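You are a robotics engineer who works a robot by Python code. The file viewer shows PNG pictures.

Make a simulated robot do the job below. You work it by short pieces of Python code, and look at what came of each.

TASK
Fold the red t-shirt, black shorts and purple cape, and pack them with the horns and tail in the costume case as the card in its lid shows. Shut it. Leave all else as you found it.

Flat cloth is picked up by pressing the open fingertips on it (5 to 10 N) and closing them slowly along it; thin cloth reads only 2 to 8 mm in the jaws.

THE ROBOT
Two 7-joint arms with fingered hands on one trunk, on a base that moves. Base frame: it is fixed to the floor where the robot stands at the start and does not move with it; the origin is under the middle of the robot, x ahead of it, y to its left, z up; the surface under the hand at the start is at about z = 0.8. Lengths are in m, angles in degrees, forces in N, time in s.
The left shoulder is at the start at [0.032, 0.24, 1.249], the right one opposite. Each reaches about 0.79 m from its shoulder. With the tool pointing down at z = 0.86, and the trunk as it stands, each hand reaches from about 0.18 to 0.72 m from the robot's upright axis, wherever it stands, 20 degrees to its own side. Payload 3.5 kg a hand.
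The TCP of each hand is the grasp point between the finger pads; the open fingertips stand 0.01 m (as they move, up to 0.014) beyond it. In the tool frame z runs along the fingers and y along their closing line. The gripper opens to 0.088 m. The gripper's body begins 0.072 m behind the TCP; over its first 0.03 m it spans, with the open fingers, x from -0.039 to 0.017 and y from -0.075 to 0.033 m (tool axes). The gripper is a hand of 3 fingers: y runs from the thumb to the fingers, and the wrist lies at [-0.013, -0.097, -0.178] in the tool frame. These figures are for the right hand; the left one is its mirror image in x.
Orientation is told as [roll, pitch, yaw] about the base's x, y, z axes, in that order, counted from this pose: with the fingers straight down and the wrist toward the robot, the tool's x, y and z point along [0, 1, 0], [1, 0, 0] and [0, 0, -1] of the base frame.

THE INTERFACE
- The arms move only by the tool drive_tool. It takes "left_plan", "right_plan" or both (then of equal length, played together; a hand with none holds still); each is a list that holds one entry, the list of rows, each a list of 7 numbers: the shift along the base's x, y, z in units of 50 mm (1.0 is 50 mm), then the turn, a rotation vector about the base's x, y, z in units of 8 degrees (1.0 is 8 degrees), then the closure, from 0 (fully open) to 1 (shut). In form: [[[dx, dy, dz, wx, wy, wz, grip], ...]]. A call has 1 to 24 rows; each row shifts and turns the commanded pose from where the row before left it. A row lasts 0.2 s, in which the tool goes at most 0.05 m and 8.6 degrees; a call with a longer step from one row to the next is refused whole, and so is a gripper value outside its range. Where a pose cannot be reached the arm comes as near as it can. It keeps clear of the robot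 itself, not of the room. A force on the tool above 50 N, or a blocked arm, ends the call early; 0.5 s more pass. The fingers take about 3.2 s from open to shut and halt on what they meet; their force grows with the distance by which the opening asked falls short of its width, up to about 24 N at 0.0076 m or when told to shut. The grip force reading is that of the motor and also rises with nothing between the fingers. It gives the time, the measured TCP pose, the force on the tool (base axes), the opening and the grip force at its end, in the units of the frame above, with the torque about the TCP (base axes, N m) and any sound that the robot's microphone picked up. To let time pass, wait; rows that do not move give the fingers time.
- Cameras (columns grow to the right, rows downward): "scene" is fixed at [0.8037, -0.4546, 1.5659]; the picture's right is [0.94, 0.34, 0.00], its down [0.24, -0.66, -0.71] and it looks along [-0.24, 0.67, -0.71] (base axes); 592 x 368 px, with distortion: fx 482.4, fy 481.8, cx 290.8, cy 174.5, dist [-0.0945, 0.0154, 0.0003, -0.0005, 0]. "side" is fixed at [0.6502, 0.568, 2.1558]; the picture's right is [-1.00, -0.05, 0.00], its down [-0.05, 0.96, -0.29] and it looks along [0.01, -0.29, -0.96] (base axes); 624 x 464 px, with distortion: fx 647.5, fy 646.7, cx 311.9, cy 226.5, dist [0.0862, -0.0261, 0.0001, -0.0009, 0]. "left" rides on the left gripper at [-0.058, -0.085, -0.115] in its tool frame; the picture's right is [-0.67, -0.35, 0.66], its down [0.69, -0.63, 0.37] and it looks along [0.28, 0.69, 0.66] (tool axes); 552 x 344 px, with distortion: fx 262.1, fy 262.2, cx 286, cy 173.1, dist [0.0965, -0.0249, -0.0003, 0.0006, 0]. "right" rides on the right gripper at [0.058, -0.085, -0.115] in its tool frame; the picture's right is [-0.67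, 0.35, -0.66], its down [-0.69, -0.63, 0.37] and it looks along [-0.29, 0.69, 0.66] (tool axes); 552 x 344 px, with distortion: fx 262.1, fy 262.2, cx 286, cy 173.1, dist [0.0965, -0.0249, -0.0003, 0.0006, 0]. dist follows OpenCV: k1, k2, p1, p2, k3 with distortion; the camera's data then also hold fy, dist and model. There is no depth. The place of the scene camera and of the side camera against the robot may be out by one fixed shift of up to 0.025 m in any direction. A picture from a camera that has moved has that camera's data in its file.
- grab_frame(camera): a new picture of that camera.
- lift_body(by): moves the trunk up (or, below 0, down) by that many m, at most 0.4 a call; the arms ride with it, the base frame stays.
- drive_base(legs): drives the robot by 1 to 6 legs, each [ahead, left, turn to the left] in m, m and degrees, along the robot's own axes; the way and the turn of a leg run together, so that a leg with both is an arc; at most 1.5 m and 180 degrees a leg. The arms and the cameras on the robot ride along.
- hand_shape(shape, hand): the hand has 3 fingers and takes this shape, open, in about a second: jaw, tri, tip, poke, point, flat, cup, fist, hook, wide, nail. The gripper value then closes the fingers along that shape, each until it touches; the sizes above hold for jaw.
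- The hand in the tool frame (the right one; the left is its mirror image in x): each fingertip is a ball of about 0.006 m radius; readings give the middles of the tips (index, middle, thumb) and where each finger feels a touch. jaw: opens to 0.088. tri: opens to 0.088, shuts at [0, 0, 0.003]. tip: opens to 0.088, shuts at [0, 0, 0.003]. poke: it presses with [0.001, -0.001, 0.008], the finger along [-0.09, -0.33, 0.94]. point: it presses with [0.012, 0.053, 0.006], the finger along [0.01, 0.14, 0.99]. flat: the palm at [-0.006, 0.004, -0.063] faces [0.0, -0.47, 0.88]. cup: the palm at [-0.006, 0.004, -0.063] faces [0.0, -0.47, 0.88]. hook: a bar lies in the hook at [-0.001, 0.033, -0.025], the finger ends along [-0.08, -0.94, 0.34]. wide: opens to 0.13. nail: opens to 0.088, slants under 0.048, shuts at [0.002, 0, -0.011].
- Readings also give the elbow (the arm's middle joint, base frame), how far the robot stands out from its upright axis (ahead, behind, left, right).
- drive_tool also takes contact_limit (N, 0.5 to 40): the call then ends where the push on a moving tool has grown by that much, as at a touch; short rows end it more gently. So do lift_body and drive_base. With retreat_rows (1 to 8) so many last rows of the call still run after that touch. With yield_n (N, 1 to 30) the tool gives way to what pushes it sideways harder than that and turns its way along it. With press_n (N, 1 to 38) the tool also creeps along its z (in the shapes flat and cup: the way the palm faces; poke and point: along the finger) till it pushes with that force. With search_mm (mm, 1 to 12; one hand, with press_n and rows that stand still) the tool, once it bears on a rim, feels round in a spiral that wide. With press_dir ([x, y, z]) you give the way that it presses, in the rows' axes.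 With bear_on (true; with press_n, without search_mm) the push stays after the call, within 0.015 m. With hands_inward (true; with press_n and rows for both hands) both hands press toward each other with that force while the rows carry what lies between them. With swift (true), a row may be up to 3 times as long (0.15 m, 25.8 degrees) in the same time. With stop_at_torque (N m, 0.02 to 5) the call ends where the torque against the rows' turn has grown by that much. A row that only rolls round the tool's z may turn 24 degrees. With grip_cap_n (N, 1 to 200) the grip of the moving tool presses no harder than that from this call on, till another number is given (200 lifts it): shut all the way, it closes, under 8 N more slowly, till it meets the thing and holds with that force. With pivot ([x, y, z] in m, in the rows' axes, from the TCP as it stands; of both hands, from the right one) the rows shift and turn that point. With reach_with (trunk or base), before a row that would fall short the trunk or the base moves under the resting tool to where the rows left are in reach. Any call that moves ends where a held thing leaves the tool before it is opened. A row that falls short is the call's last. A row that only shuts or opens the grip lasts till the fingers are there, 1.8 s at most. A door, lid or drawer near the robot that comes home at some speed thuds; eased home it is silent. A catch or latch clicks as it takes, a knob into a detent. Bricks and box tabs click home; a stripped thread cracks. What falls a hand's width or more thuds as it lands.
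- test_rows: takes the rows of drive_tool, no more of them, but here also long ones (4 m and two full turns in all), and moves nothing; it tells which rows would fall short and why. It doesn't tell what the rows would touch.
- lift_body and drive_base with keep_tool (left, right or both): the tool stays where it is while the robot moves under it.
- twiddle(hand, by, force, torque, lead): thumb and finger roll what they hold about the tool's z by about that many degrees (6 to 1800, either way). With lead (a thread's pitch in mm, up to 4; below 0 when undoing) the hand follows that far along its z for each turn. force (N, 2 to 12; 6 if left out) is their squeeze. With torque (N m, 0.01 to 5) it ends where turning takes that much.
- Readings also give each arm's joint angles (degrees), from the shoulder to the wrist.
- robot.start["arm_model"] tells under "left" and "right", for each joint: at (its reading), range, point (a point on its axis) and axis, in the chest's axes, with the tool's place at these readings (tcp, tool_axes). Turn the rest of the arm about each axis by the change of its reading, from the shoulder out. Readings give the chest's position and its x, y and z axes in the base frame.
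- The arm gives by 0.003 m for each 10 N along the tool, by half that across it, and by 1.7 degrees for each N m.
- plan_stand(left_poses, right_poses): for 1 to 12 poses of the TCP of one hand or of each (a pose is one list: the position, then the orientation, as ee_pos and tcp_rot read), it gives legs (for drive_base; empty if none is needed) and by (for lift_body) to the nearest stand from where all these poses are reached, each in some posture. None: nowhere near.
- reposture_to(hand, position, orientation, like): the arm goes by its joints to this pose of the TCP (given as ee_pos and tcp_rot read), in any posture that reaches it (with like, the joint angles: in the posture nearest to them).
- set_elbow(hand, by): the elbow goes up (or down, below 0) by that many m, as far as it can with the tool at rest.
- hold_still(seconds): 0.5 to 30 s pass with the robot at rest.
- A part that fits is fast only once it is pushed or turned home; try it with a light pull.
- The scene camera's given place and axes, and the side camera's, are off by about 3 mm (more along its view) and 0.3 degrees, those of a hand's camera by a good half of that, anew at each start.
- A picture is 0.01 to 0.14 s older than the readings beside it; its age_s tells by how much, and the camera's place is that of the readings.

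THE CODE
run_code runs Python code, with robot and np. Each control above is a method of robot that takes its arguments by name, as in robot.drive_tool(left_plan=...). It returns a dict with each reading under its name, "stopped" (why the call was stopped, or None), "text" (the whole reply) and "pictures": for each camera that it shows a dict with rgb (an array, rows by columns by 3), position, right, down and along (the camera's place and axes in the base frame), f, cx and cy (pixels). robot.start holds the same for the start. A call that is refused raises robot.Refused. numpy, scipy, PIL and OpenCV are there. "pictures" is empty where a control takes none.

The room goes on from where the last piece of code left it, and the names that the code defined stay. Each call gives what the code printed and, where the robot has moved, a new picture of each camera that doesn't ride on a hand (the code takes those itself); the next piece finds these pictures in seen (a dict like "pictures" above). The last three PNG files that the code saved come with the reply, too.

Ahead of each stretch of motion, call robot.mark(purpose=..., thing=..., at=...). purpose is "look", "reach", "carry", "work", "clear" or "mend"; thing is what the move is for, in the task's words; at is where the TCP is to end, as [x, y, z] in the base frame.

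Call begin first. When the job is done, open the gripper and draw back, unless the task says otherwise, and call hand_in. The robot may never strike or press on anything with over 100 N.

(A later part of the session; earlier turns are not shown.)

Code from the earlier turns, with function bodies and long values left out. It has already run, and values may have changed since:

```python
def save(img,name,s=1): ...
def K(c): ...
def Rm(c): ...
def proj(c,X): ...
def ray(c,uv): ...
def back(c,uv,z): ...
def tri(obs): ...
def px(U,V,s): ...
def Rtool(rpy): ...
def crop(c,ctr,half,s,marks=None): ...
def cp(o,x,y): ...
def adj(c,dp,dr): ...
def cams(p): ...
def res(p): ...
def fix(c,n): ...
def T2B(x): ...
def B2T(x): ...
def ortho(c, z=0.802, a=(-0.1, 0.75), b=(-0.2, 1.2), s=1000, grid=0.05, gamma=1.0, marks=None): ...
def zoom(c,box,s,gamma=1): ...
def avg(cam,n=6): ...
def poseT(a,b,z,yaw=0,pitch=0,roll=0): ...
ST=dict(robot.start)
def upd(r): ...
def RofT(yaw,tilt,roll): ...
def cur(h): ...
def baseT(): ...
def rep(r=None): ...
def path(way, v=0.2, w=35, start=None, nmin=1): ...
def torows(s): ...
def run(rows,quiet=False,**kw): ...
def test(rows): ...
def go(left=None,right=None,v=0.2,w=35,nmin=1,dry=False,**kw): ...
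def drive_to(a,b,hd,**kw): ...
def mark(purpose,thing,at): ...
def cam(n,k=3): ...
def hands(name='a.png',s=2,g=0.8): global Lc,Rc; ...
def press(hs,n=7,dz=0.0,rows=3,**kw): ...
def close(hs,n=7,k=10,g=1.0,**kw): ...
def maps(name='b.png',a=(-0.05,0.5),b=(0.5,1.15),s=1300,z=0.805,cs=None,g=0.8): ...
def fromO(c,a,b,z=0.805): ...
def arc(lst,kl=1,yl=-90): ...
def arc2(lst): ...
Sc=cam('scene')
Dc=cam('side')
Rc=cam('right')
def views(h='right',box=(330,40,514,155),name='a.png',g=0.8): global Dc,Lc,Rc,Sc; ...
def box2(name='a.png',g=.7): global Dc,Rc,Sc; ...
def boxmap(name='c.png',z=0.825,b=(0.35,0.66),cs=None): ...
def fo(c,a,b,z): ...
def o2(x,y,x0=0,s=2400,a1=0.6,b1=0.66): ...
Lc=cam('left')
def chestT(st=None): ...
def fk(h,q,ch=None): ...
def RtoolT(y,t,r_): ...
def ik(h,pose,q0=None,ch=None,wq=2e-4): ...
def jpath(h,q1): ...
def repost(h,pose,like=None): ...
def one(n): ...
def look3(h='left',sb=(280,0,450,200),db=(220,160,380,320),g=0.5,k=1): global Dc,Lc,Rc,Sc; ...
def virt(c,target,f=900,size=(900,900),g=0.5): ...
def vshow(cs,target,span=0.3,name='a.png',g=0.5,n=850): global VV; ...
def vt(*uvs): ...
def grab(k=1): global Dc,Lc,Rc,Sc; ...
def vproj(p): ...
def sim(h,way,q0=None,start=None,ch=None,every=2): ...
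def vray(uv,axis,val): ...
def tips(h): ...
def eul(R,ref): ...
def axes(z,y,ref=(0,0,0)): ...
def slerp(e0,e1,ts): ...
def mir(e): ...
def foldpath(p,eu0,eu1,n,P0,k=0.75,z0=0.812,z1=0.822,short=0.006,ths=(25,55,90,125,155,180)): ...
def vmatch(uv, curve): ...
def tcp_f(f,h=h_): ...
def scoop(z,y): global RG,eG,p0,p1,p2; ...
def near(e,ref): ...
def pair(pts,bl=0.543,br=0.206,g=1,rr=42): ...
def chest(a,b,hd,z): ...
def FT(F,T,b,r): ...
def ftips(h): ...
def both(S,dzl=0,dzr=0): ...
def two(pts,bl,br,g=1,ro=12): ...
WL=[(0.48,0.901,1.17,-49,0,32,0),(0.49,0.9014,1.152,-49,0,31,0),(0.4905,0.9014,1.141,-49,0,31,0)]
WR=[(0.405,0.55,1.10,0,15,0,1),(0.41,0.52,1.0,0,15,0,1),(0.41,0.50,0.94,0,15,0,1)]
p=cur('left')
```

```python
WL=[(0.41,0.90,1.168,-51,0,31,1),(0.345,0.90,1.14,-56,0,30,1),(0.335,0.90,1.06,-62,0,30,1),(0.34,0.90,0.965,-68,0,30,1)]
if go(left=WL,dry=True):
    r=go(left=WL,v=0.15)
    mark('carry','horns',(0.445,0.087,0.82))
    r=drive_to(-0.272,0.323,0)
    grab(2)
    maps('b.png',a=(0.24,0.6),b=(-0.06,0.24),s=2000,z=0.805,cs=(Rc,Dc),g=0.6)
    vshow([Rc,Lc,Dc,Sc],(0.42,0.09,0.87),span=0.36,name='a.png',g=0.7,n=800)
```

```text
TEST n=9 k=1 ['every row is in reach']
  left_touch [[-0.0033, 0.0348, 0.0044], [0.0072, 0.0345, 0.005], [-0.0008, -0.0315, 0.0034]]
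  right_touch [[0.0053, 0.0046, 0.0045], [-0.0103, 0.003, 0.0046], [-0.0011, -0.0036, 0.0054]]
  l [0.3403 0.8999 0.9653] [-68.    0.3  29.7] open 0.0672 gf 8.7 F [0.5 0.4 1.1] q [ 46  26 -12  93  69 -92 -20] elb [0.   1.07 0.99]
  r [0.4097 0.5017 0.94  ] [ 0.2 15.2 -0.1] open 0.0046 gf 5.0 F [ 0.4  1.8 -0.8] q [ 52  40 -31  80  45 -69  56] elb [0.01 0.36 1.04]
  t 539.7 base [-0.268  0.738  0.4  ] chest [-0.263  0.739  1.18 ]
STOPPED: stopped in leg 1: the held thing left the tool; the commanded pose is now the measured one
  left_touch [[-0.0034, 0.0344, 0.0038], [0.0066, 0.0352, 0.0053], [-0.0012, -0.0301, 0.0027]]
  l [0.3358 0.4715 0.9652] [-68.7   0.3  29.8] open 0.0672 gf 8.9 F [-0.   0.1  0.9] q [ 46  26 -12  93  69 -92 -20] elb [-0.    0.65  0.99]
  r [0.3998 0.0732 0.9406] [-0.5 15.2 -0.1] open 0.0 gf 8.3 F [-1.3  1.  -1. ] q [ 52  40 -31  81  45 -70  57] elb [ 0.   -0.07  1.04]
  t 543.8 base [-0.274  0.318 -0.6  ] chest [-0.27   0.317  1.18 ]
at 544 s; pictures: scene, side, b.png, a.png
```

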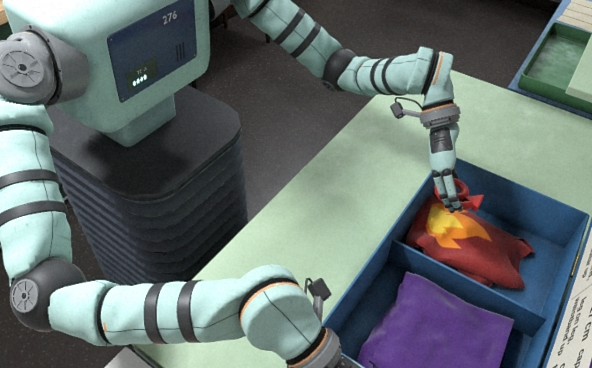

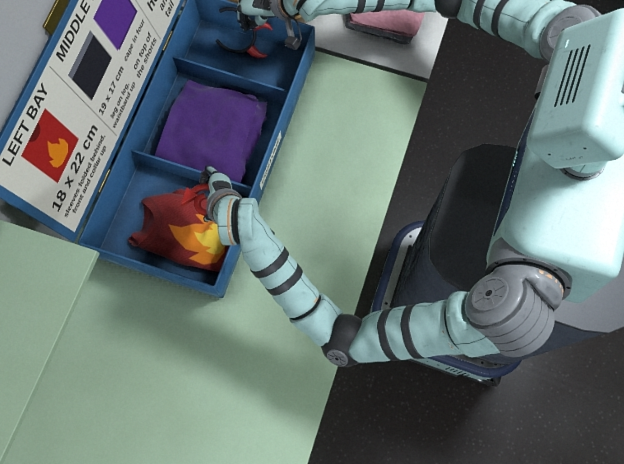

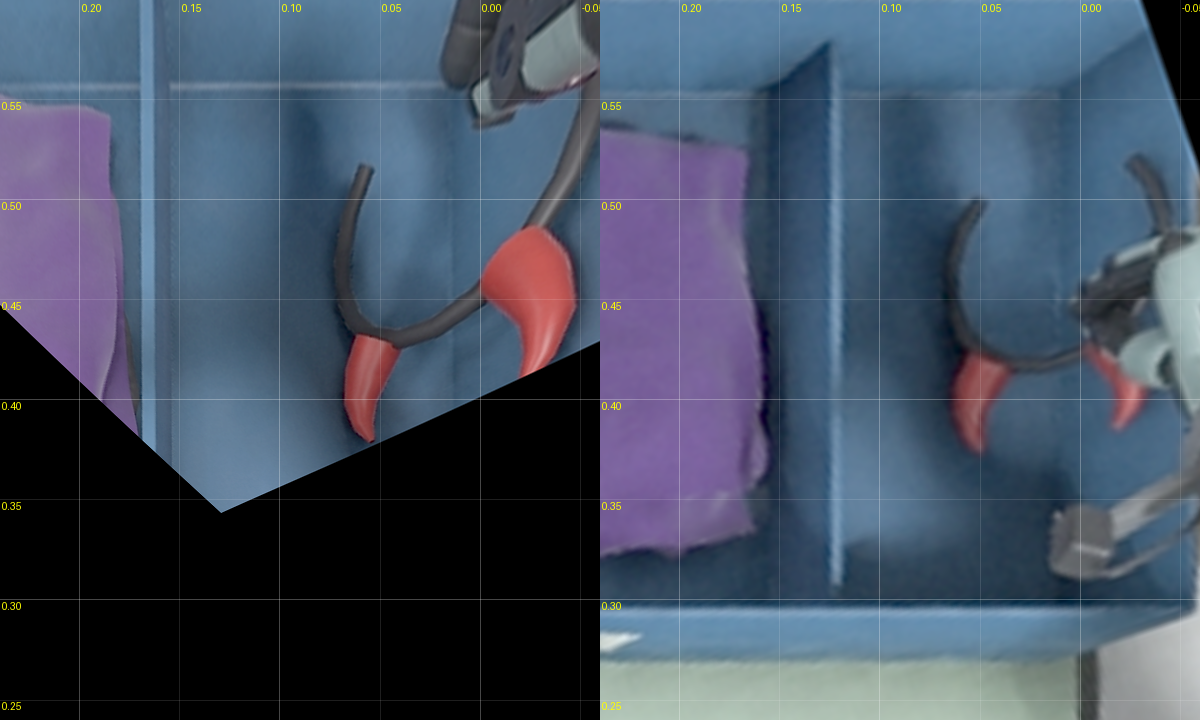

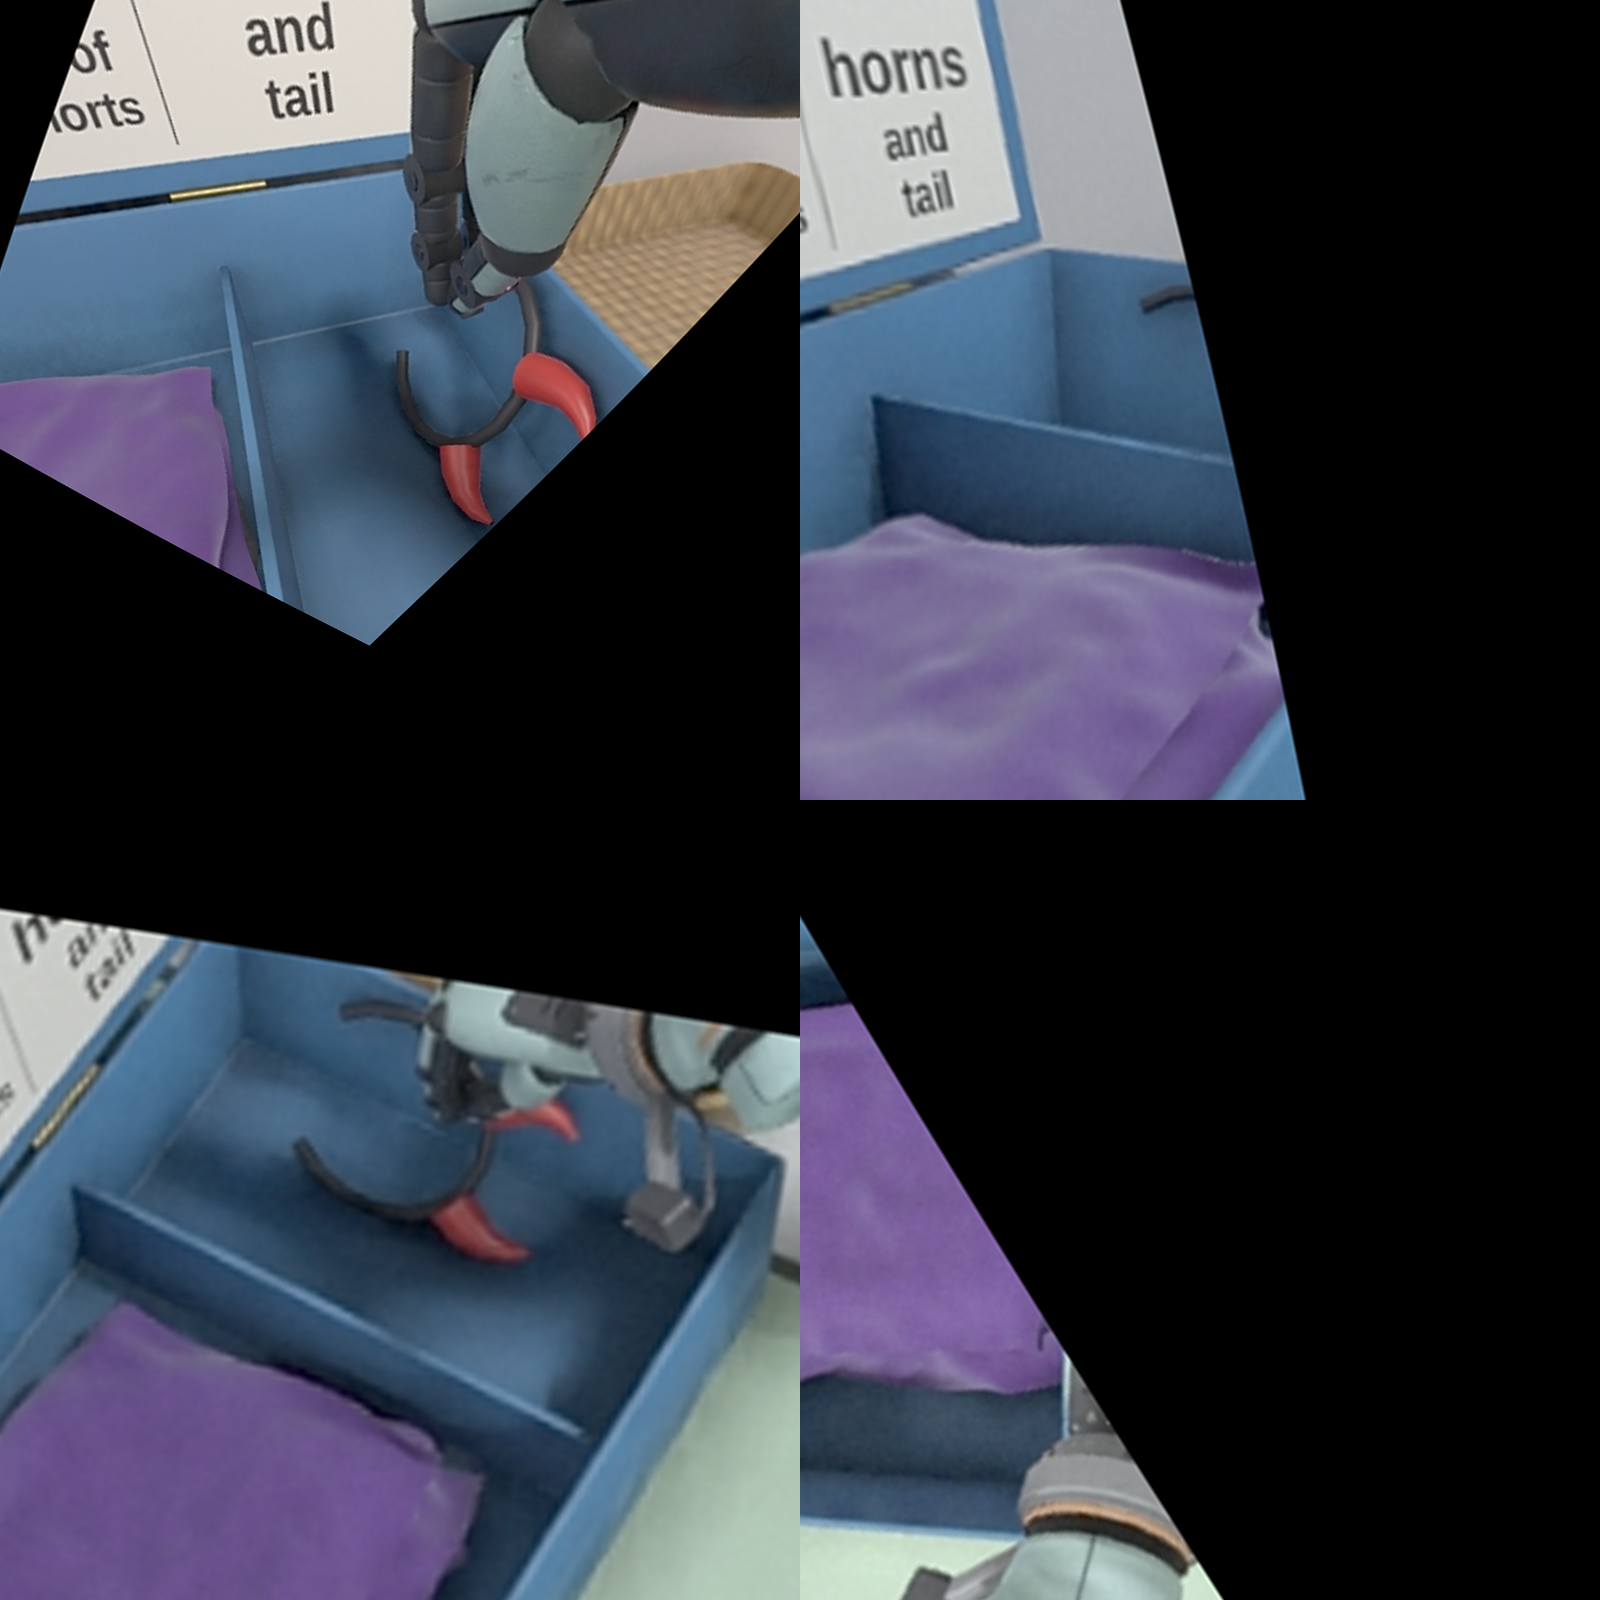

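```python
print('low tip');vt((491,520),(529,1253))
print('low base');vt((460,446),(447,1203))
print('low end');vt((402,352),(300,1142))
print('up end');vt((1144,306),(343,1012))
print('up base');vt((519,378),(492,1122))
print('up tip');vt((596,440),(577,1137))
print('corner floor');vt((1058,423),(245,1040))
print(r['text'][-900:])
vshow([Rc,Dc],(0.44,0.04,0.86),span=0.2,name='a.png',g=0.6,n=850)
```

```text
low tip
[0.3667 0.0653 0.8358] [[np.float64(-0.7), np.float64(3.1)], [np.float64(-1.1), np.float64(-2.8)]]
low base
[0.4123 0.0598 0.8319] [[np.float64(0.4), np.float64(-0.6)], [np.float64(0.0), np.float64(0.8)]]
low end
[0.4885 0.0655 0.8322] [[np.float64(0.9), np.float64(-1.0)], [np.float64(-0.3), np.float64(1.7)]]
up end
[0.4865 0.0257 0.891 ] [[np.float64(-1.8), np.float64(-0.0)], [np.float64(2.0), np.float64(0.0)]]
up base
[0.398  0.0461 0.8921] [[np.float64(1.1), np.float64(-0.6)], [np.float64(-0.5), np.float64(0.9)]]
up tip
[0.3613 0.0342 0.8921] [[np.float64(1.8), np.float64(-0.3)], [np.float64(-1.0), np.float64(0.9)]]
corner floor
[0.5496 0.0159 0.8124] [[np.float64(-0.5), np.float64(0.0)], [np.float64(0.6), np.float64(-0.0)]]
 0.0053], [-0.0012, -0.0301, 0.0027]]
left_joint angles: [45.8, 25.6, -11.8, 93.3, 69.3, -92.0, -20.4]
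left_elbow: [0.584, 0.427, 0.989]
right_ee_pos: [0.8165, -0.2322, 0.9406]
right_tcp_rot: [-0.1, -15.2, -16.1]
right_wrist_force: [-1.0, 1.3, -1.0]
right_ft_torque: [-0.05, -0.18, -0.11]
right_opening: 0.0
right_gripper_force: 8.3
right_shape: jaw
right_fingertips: [[0.0064, 0.0038, 0.0025], [-0.0099, 0.0009, 0.0026], [-0.001, -0.0025, 0.0017]]
right_joint angles: [52.0, 39.9, -31.0, 80.7, 45.3, -69.7, 56.6]
right_elbow: [0.398, -0.26, 1.041]
trunk travel left (down, up): [-0.256, 0.198]
robot x, y, heading: [0.2328, 0.1844, -16.2]
stands out: [0.71, 0.26, 0.4, 0.46]
chest position: [0.2373, 0.183, 1.1803]
chest axes: [[0.9551, -0.2758, -0.1085], [0.2774, 0.9607, 0.0002], [0.1042, -0.0303, 0.9941]]
stopped in leg 1: the held thing left the tool; the commanded pose is now the measured one
at 544 s; pictures: a.png
```

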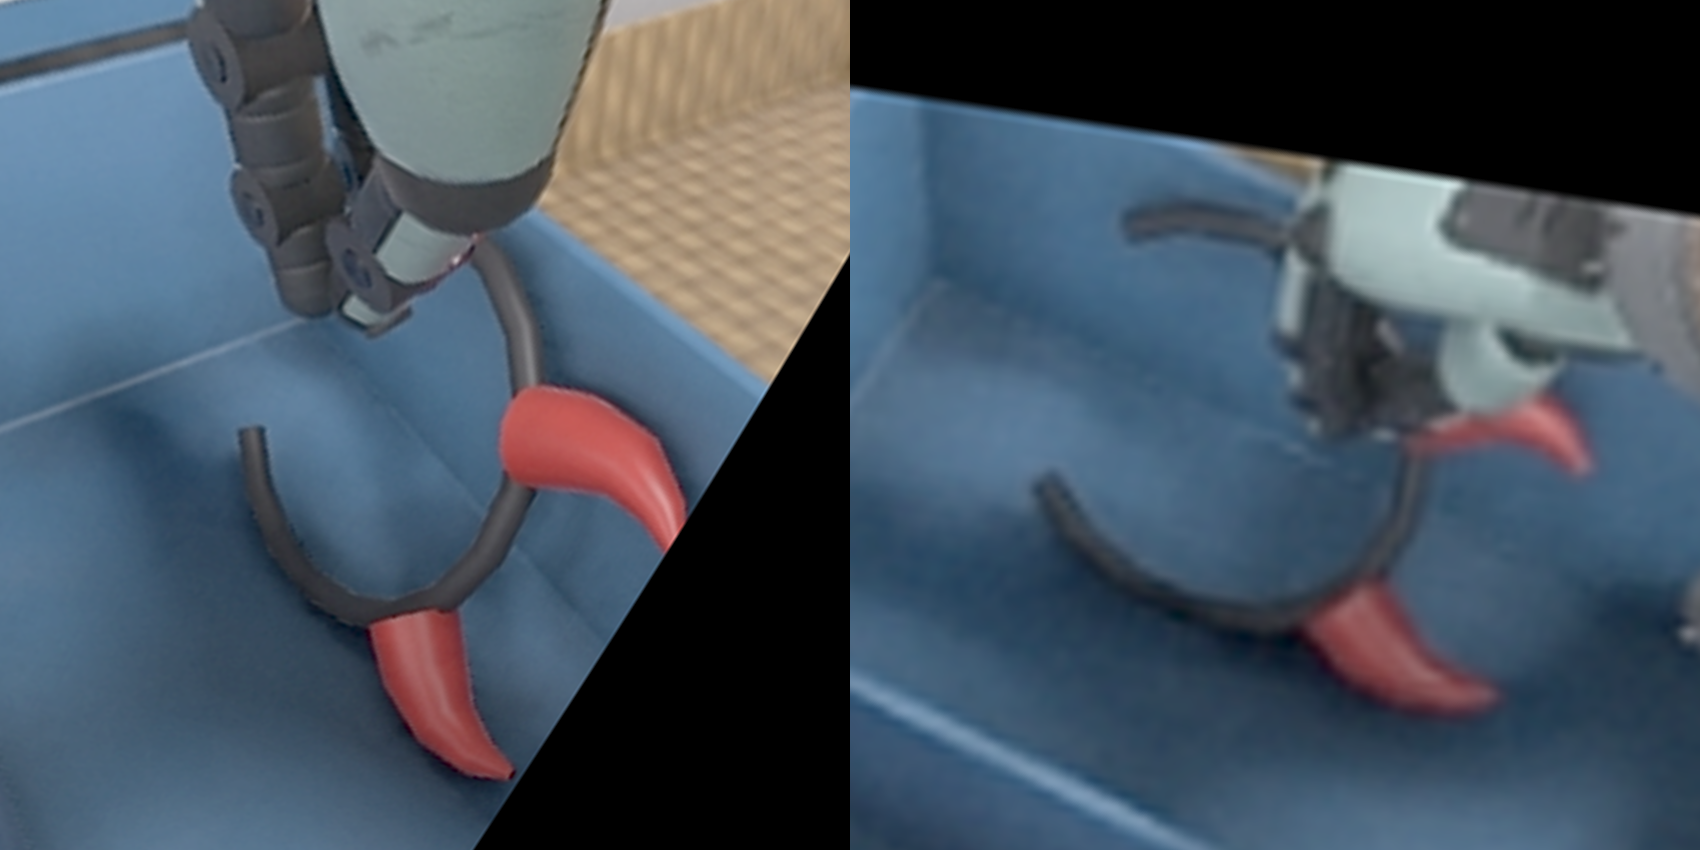

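```python
mark('mend','horns',(0.44,0.11,0.823))
W1=[(0.425,0.09,0.925,0,14,-10,1),(0.437,0.076,0.875,0,14,-17,1),(0.44,0.060,0.845,0,14,-17,1)]
W2=[(0.44,0.052,0.8225,0,14,-17,1)]
W3=[(0.44,0.11,0.8225,0,14,-8,1)]
if go(right=W1+W2+W3,dry=True):
    r=go(right=W1,v=0.1)
    r=go(right=W2,v=0.03,contact_limit=5)
    print(ftips('right'))
    grab(1)
    vshow([Rc,Dc],(0.43,0.06,0.85),span=0.2,name='a.png',g=0.6,n=850)
```

```text
TEST n=7 k=1 ['every row is in reach']
  left_touch [[-0.0037, 0.0355, 0.0044], [0.0067, 0.0355, 0.005], [-0.0015, -0.031, 0.003]]
  l [0.3358 0.4717 0.9651] [-68.7   0.3  29.7] open 0.0672 gf 9.5 F [1.4 0.8 0.3] q [ 46  26 -12  93  69 -92 -20] elb [-0.    0.65  0.99]
  r [0.4405 0.0597 0.8448] [  0.1  14.1 -16.9] open 0.0 gf 2.7 F [-0.4  0.8  0.1] q [ 58  28 -42  52  24 -57  56] elb [0.03 0.   1.04]
  t 546.5 base [-0.274  0.318 -0.6  ] chest [-0.269  0.318  1.18 ]
STOPPED: stopped in row 5 (right hand): the force on the tool changed by as much as was asked; the commanded pose now lies on the row's line, as far along as the tool got
  left_touch [[-0.0036, 0.0348, 0.0042], [0.0062, 0.0344, 0.0047], [-0.0017, -0.0306, 0.0033]]
  l [0.336  0.4713 0.9651] [-68.7   0.3  29.7] open 0.0672 gf 9.0 F [ 1.9 -0.4  1.6] q [ 46  26 -12  93  69 -92 -20] elb [-0.    0.65  0.99]
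  r [0.4406 0.0533 0.8272] [  0.1  13.8 -17. ] open 0.0 gf 3.0 F [-1.2  0.4  1. ] q [ 58  27 -43  48  22 -53  55] elb [0.03 0.01 1.03]
  t 548.2 base [-0.274  0.318 -0.6  ] chest [-0.269  0.317  1.18 ]
[[0.4464 0.0564 0.8241]
 [0.4434 0.043  0.8263]
 [0.4376 0.0515 0.8251]]
at 548 s; pictures: scene, side, a.png
```

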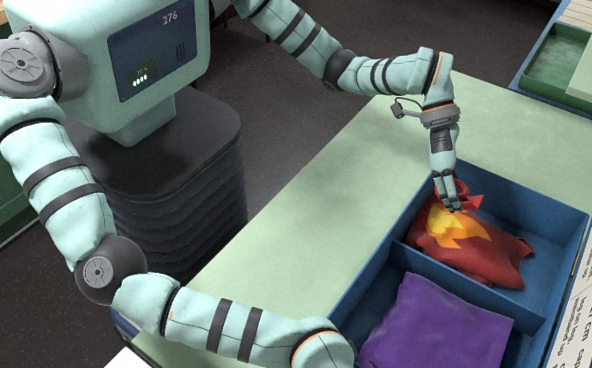

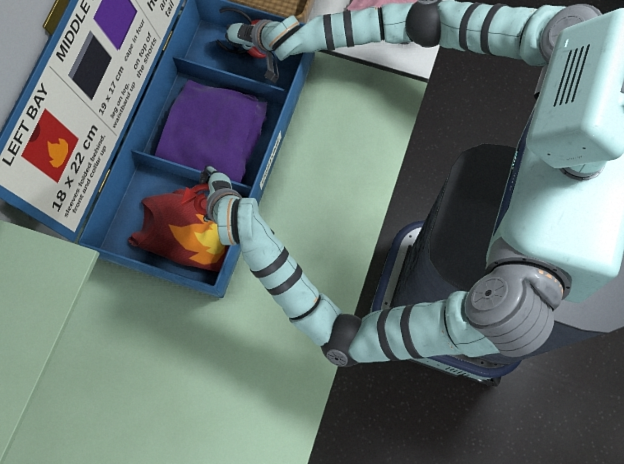

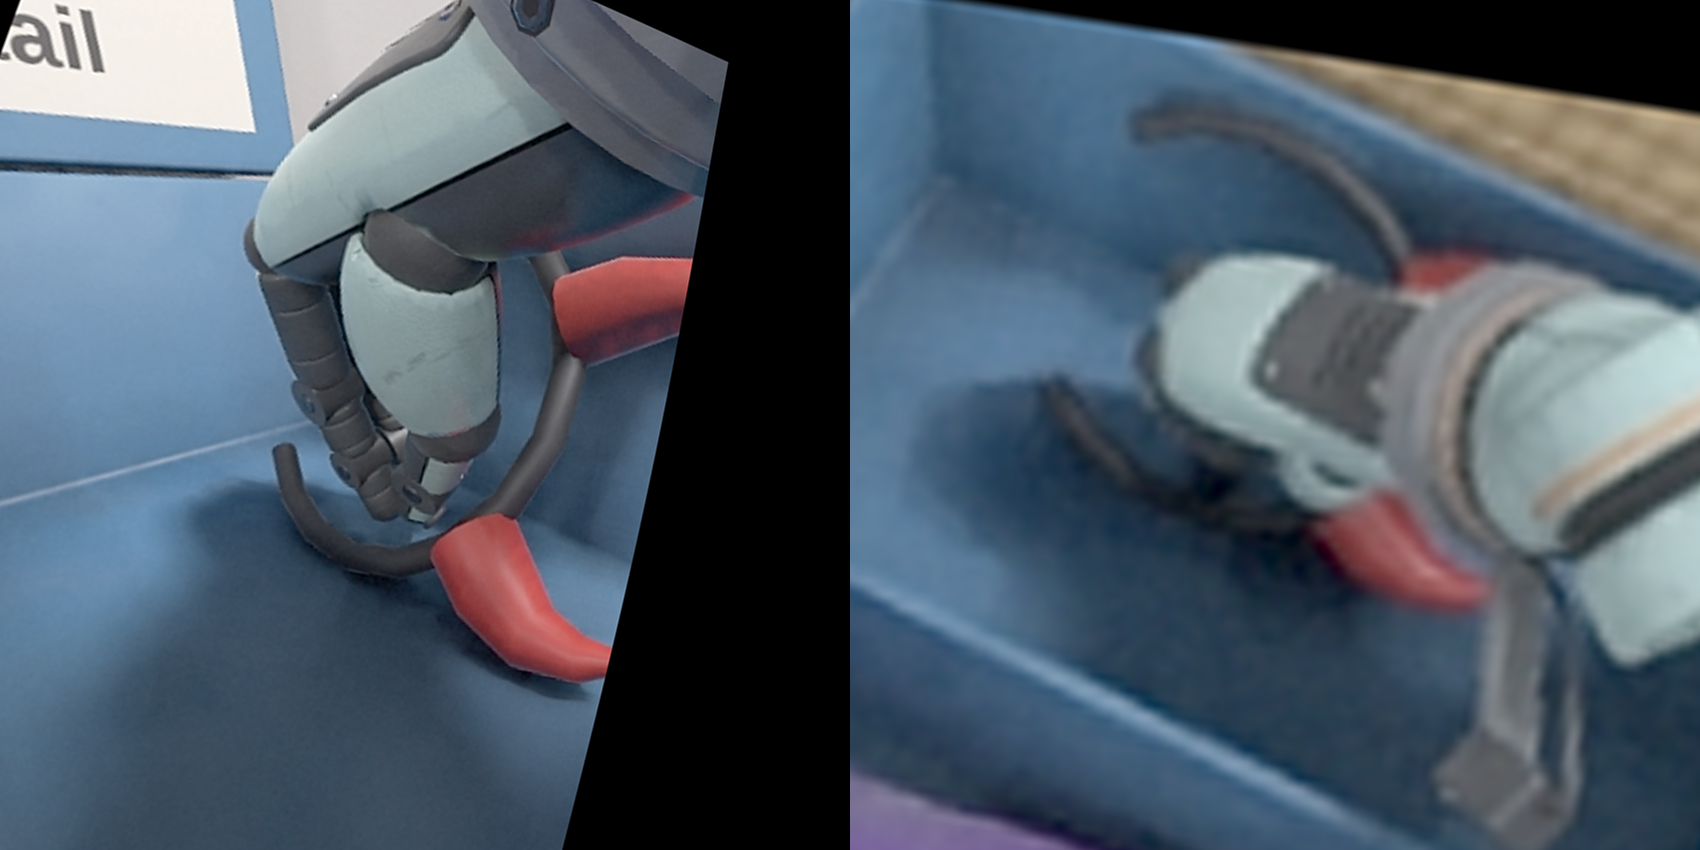

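```python
r=go(right=[(0.441,0.056,0.8215,0,14,-17,1),(0.441,0.075,0.821,0,14,-15,1),(0.441,0.108,0.822,0,14,-9,1)],v=0.03,contact_limit=9)
print(ftips('right'))
grab(1)
vshow([Rc,Dc],(0.43,0.08,0.83),span=0.22,name='a.png',g=0.6,n=850)
```

```text
left_touch [[-0.0045, 0.0354, 0.0033], [0.0083, 0.0348, 0.0033], [0.0003, -0.0306, 0.0037]]
  l [0.3358 0.4718 0.9651] [-68.7   0.3  29.7] open 0.0656 gf 9.4 F [ 1.8 -0.9  1.9] q [ 46  26 -12  93  69 -92 -20] elb [-0.    0.65  0.99]
  r [0.4406 0.1085 0.8225] [-0.4 14.1 -9.3] open 0.0 gf 2.8 F [-0.3  0.8 -0.1] q [ 59  23 -41  47  23 -51  56] elb [0.04 0.03 1.03]
  t 551.2 base [-0.274  0.318 -0.6  ] chest [-0.269  0.318  1.18 ]
[[0.4451 0.1132 0.8198]
 [0.4427 0.0984 0.8213]
 [0.439  0.1066 0.8202]]
at 551 s; pictures: scene, side, a.png
```

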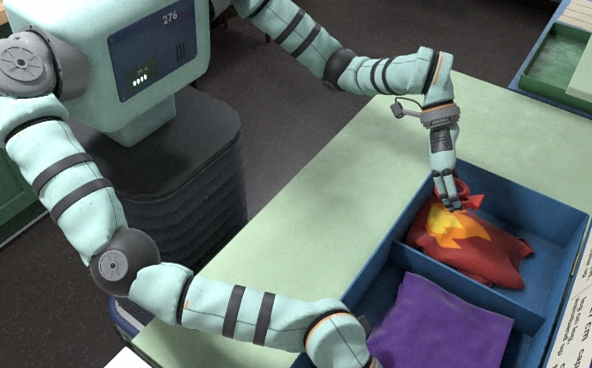

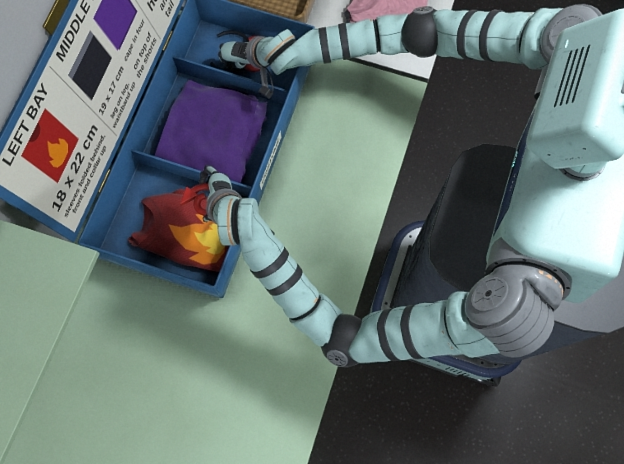

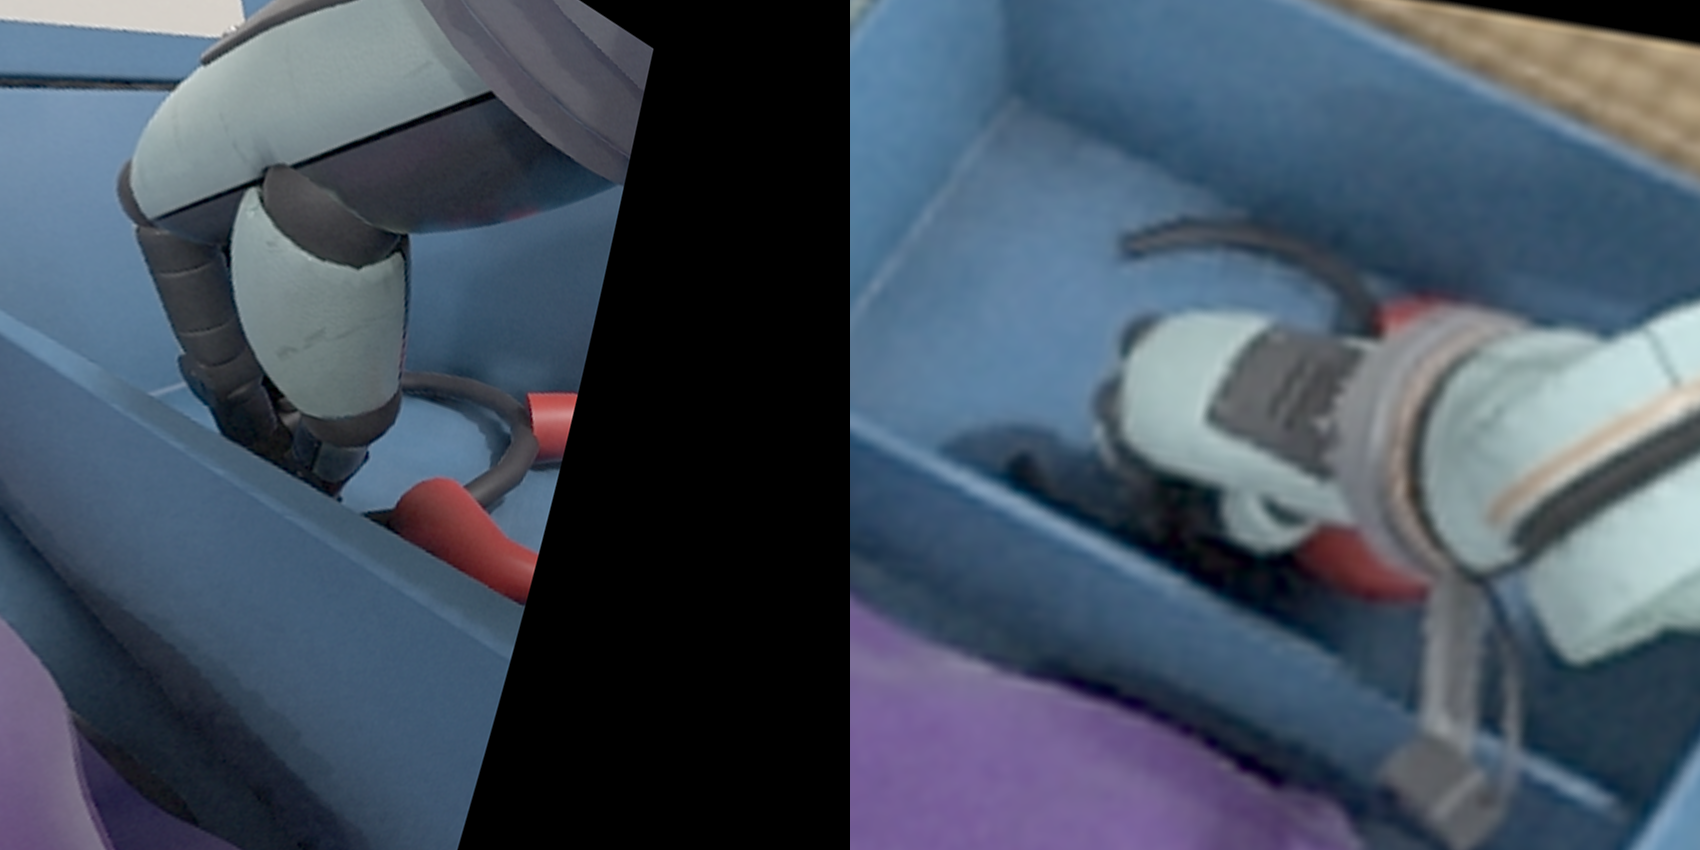

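```python
vt((530,412),(1378,325));
for uv in ((1122,245),(1015,462),(1378,325),(1298,545)): print(vray(uv,2,0.82))
for uv in ((530,415),(522,462),(478,497),(400,515)): print(vray(uv,2,0.82))
maps('b.png',a=(0.27,0.57),b=(0.0,0.18),s=2600,z=0.82,cs=(Rc,Dc),g=0.5)
```

```text
[0.4268 0.0333 0.8181] [[np.float64(2.6), np.float64(0.1)], [np.float64(-3.1), np.float64(0.2)]]
[0.4969 0.0463 0.82  ]
[0.4857 0.1185 0.82  ]
[0.4255 0.0339 0.82  ]
[0.4096 0.1031 0.82  ]
[0.4242 0.039  0.82  ]
[0.4099 0.0642 0.82  ]
[0.4082 0.0851 0.82  ]
[0.4169 0.103  0.82  ]
at 551 s; pictures: b.png
```

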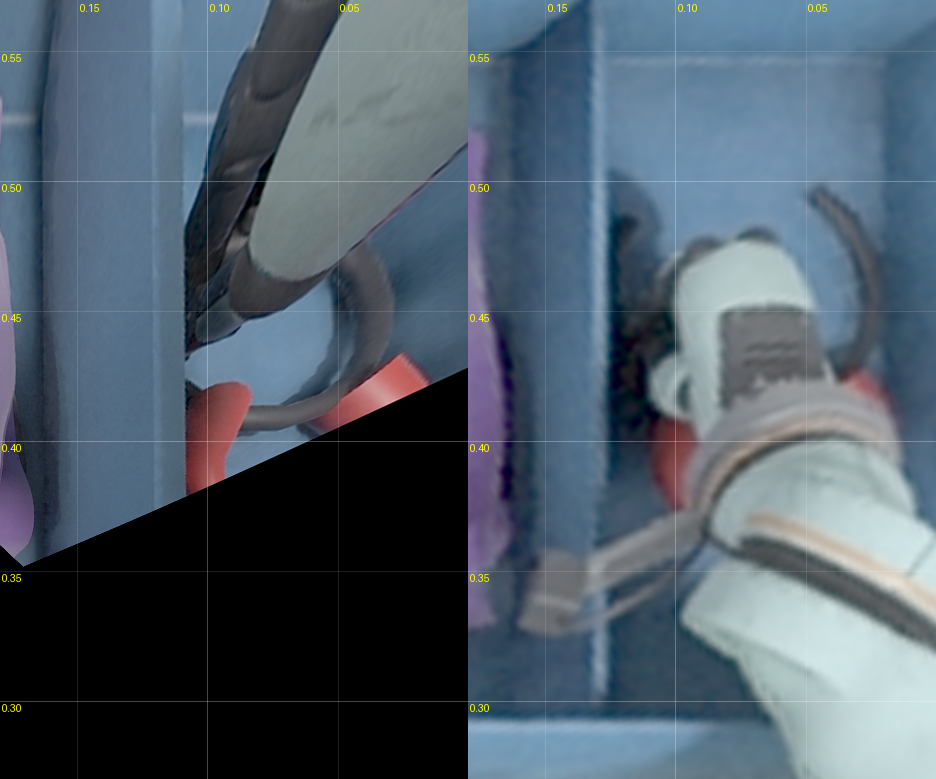

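```python
W1=[(0.44,0.098,0.836,0,13,-9,1),(0.425,0.082,0.852,0,10,-8,1),(0.392,0.066,0.848,0,6,-8,1),(0.386,0.064,0.826,0,5,-8,1)]
W2=[(0.432,0.075,0.825,0,12,-7,1)]
W3=[(0.424,0.075,0.845,0,12,-7,1),(0.40,0.075,0.93,0,14,-3,1)]
if go(right=W1+W2+W3,dry=True):
    r=go(right=W1,v=0.07,quiet=True)
    if not r['stopped']: r=go(right=W2,v=0.04,contact_limit=9)
    mark('clear','horns',W3[-1][:3])
    r=go(right=W3,v=0.12)
    grab(2)
    maps('b.png',a=(0.27,0.57),b=(0.0,0.18),s=2600,z=0.82,cs=(Rc,Dc),g=0.5)
```

```text
TEST n=8 k=1 ['every row is in reach']
  left_touch [[-0.0029, 0.0343, 0.0033], [0.0068, 0.0342, 0.0043], [0.0009, -0.032, 0.0035]]
  l [0.3354 0.4718 0.9654] [-68.7   0.3  29.8] open 0.0664 gf 9.7 F [ 1.8 -0.9  1.8] q [ 46  26 -12  93  69 -92 -20] elb [-0.    0.65  0.99]
  r [0.4319 0.0753 0.8253] [ 0.1 11.6 -6.9] open 0.0 gf 3.2 F [-1.1  0.9  0.4] q [ 57  28 -39  51  32 -51  49] elb [ 0.03 -0.    1.03]
  t 556.3 base [-0.274  0.318 -0.6  ] chest [-0.27   0.318  1.18 ]
  left_touch [[-0.0033, 0.0351, 0.0032], [0.0072, 0.0333, 0.0039], [-0.0018, -0.0325, 0.003]]
  l [0.3359 0.4716 0.965 ] [-68.7   0.3  29.7] open 0.0664 gf 9.1 F [2.2 0.6 1.4] q [ 46  26 -12  93  69 -92 -20] elb [-0.    0.65  0.99]
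  r [0.3996 0.0746 0.9303] [-0.4 14.1 -3. ] open 0.0 gf 3.5 F [ 0.6  1.7 -0.8] q [ 52  38 -32  79  43 -72  57] elb [ 0.01 -0.06  1.04]
  t 558.0 base [-0.274  0.318 -0.6  ] chest [-0.27   0.317  1.18 ]
at 558 s; pictures: scene, side, b.png
```

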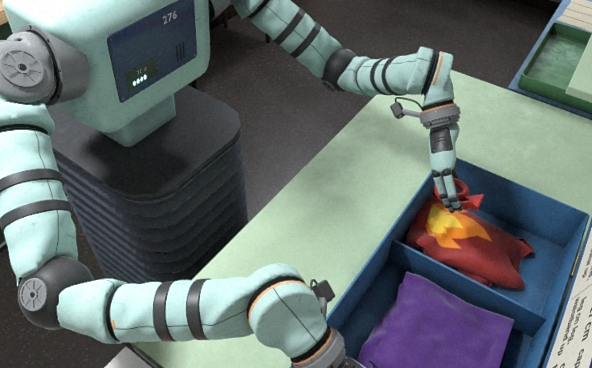

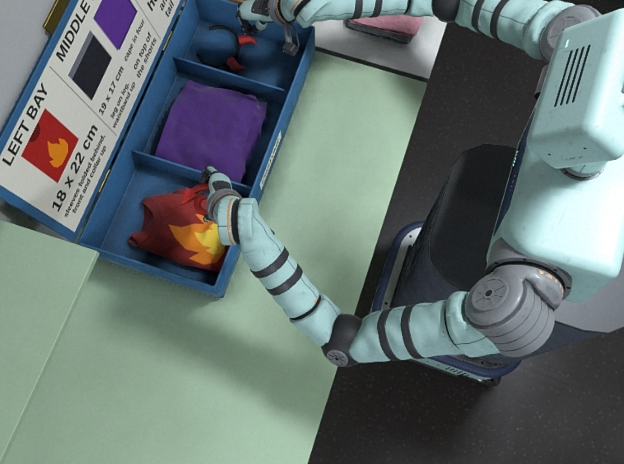

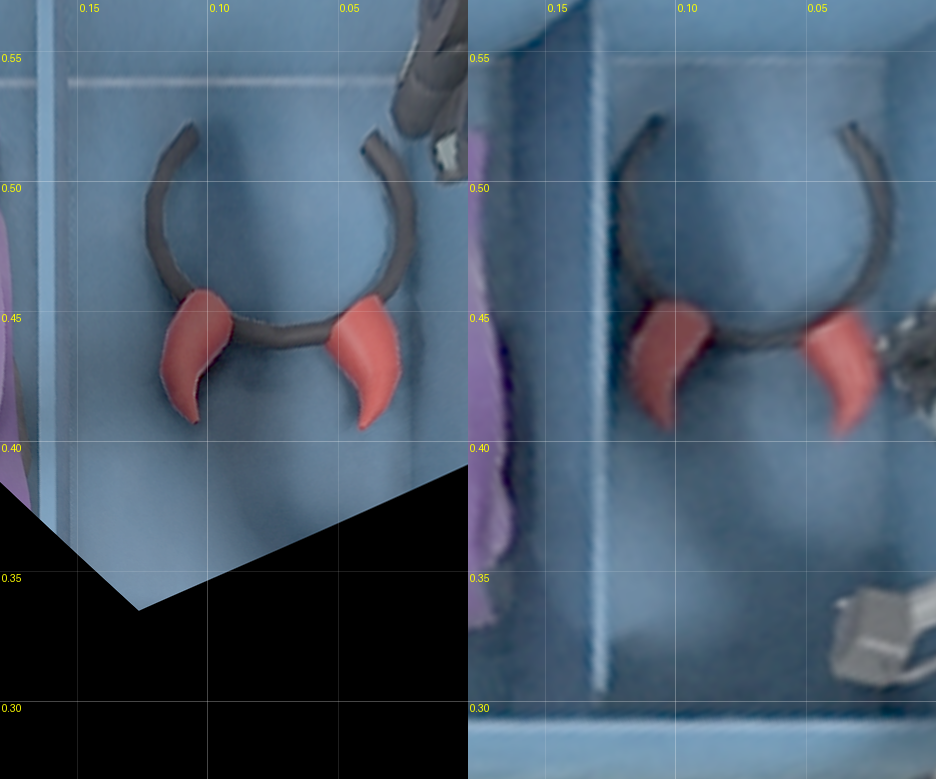

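```python
mark('carry','tail',(0.35,0.088,0.83))
WR=[(0.36,0.075,1.01,0,20,0,0.9),(0.27,0.075,1.11,0,30,0,0.6)]
WL=[(0.335,0.39,0.97,-80,0,22,1),(0.33,0.30,0.975,-88,0,14,1)]
if go(left=WL,right=WR,dry=True):
    r=go(left=WL,right=WR,v=0.15)
    grab(2)
    vshow([Dc,Rc],(0.60,0.3,1.12),span=0.4,name='a.png',g=0.7,n=850)
    hands('b.png',2,0.8)
```

```text
TEST n=7 k=1 ['every row is in reach']
  left_touch [[-0.0035, 0.0358, 0.0026], [0.0074, 0.0341, 0.004], [-0.0017, -0.0321, 0.0027]]
  l [0.33   0.2993 0.9755] [-88.1  -0.2  14. ] open 0.0664 gf 8.8 F [-1.   0.5 -0.1] q [ 68  12 -22  63  87 -96 -25] elb [0.06 0.54 1.06]
  r [0.2699 0.0739 1.1099] [ 0. 30. -0.] open 0.0332 gf 0.0 F [-0.3  0.6 -0.3] q [ 44  54 -16 126  56 -98  78] elb [-0.04 -0.14  1.06]
  t 560.7 base [-0.274  0.318 -0.6  ] chest [-0.27   0.316  1.18 ]
at 561 s; pictures: scene, side, a.png, b.png
```

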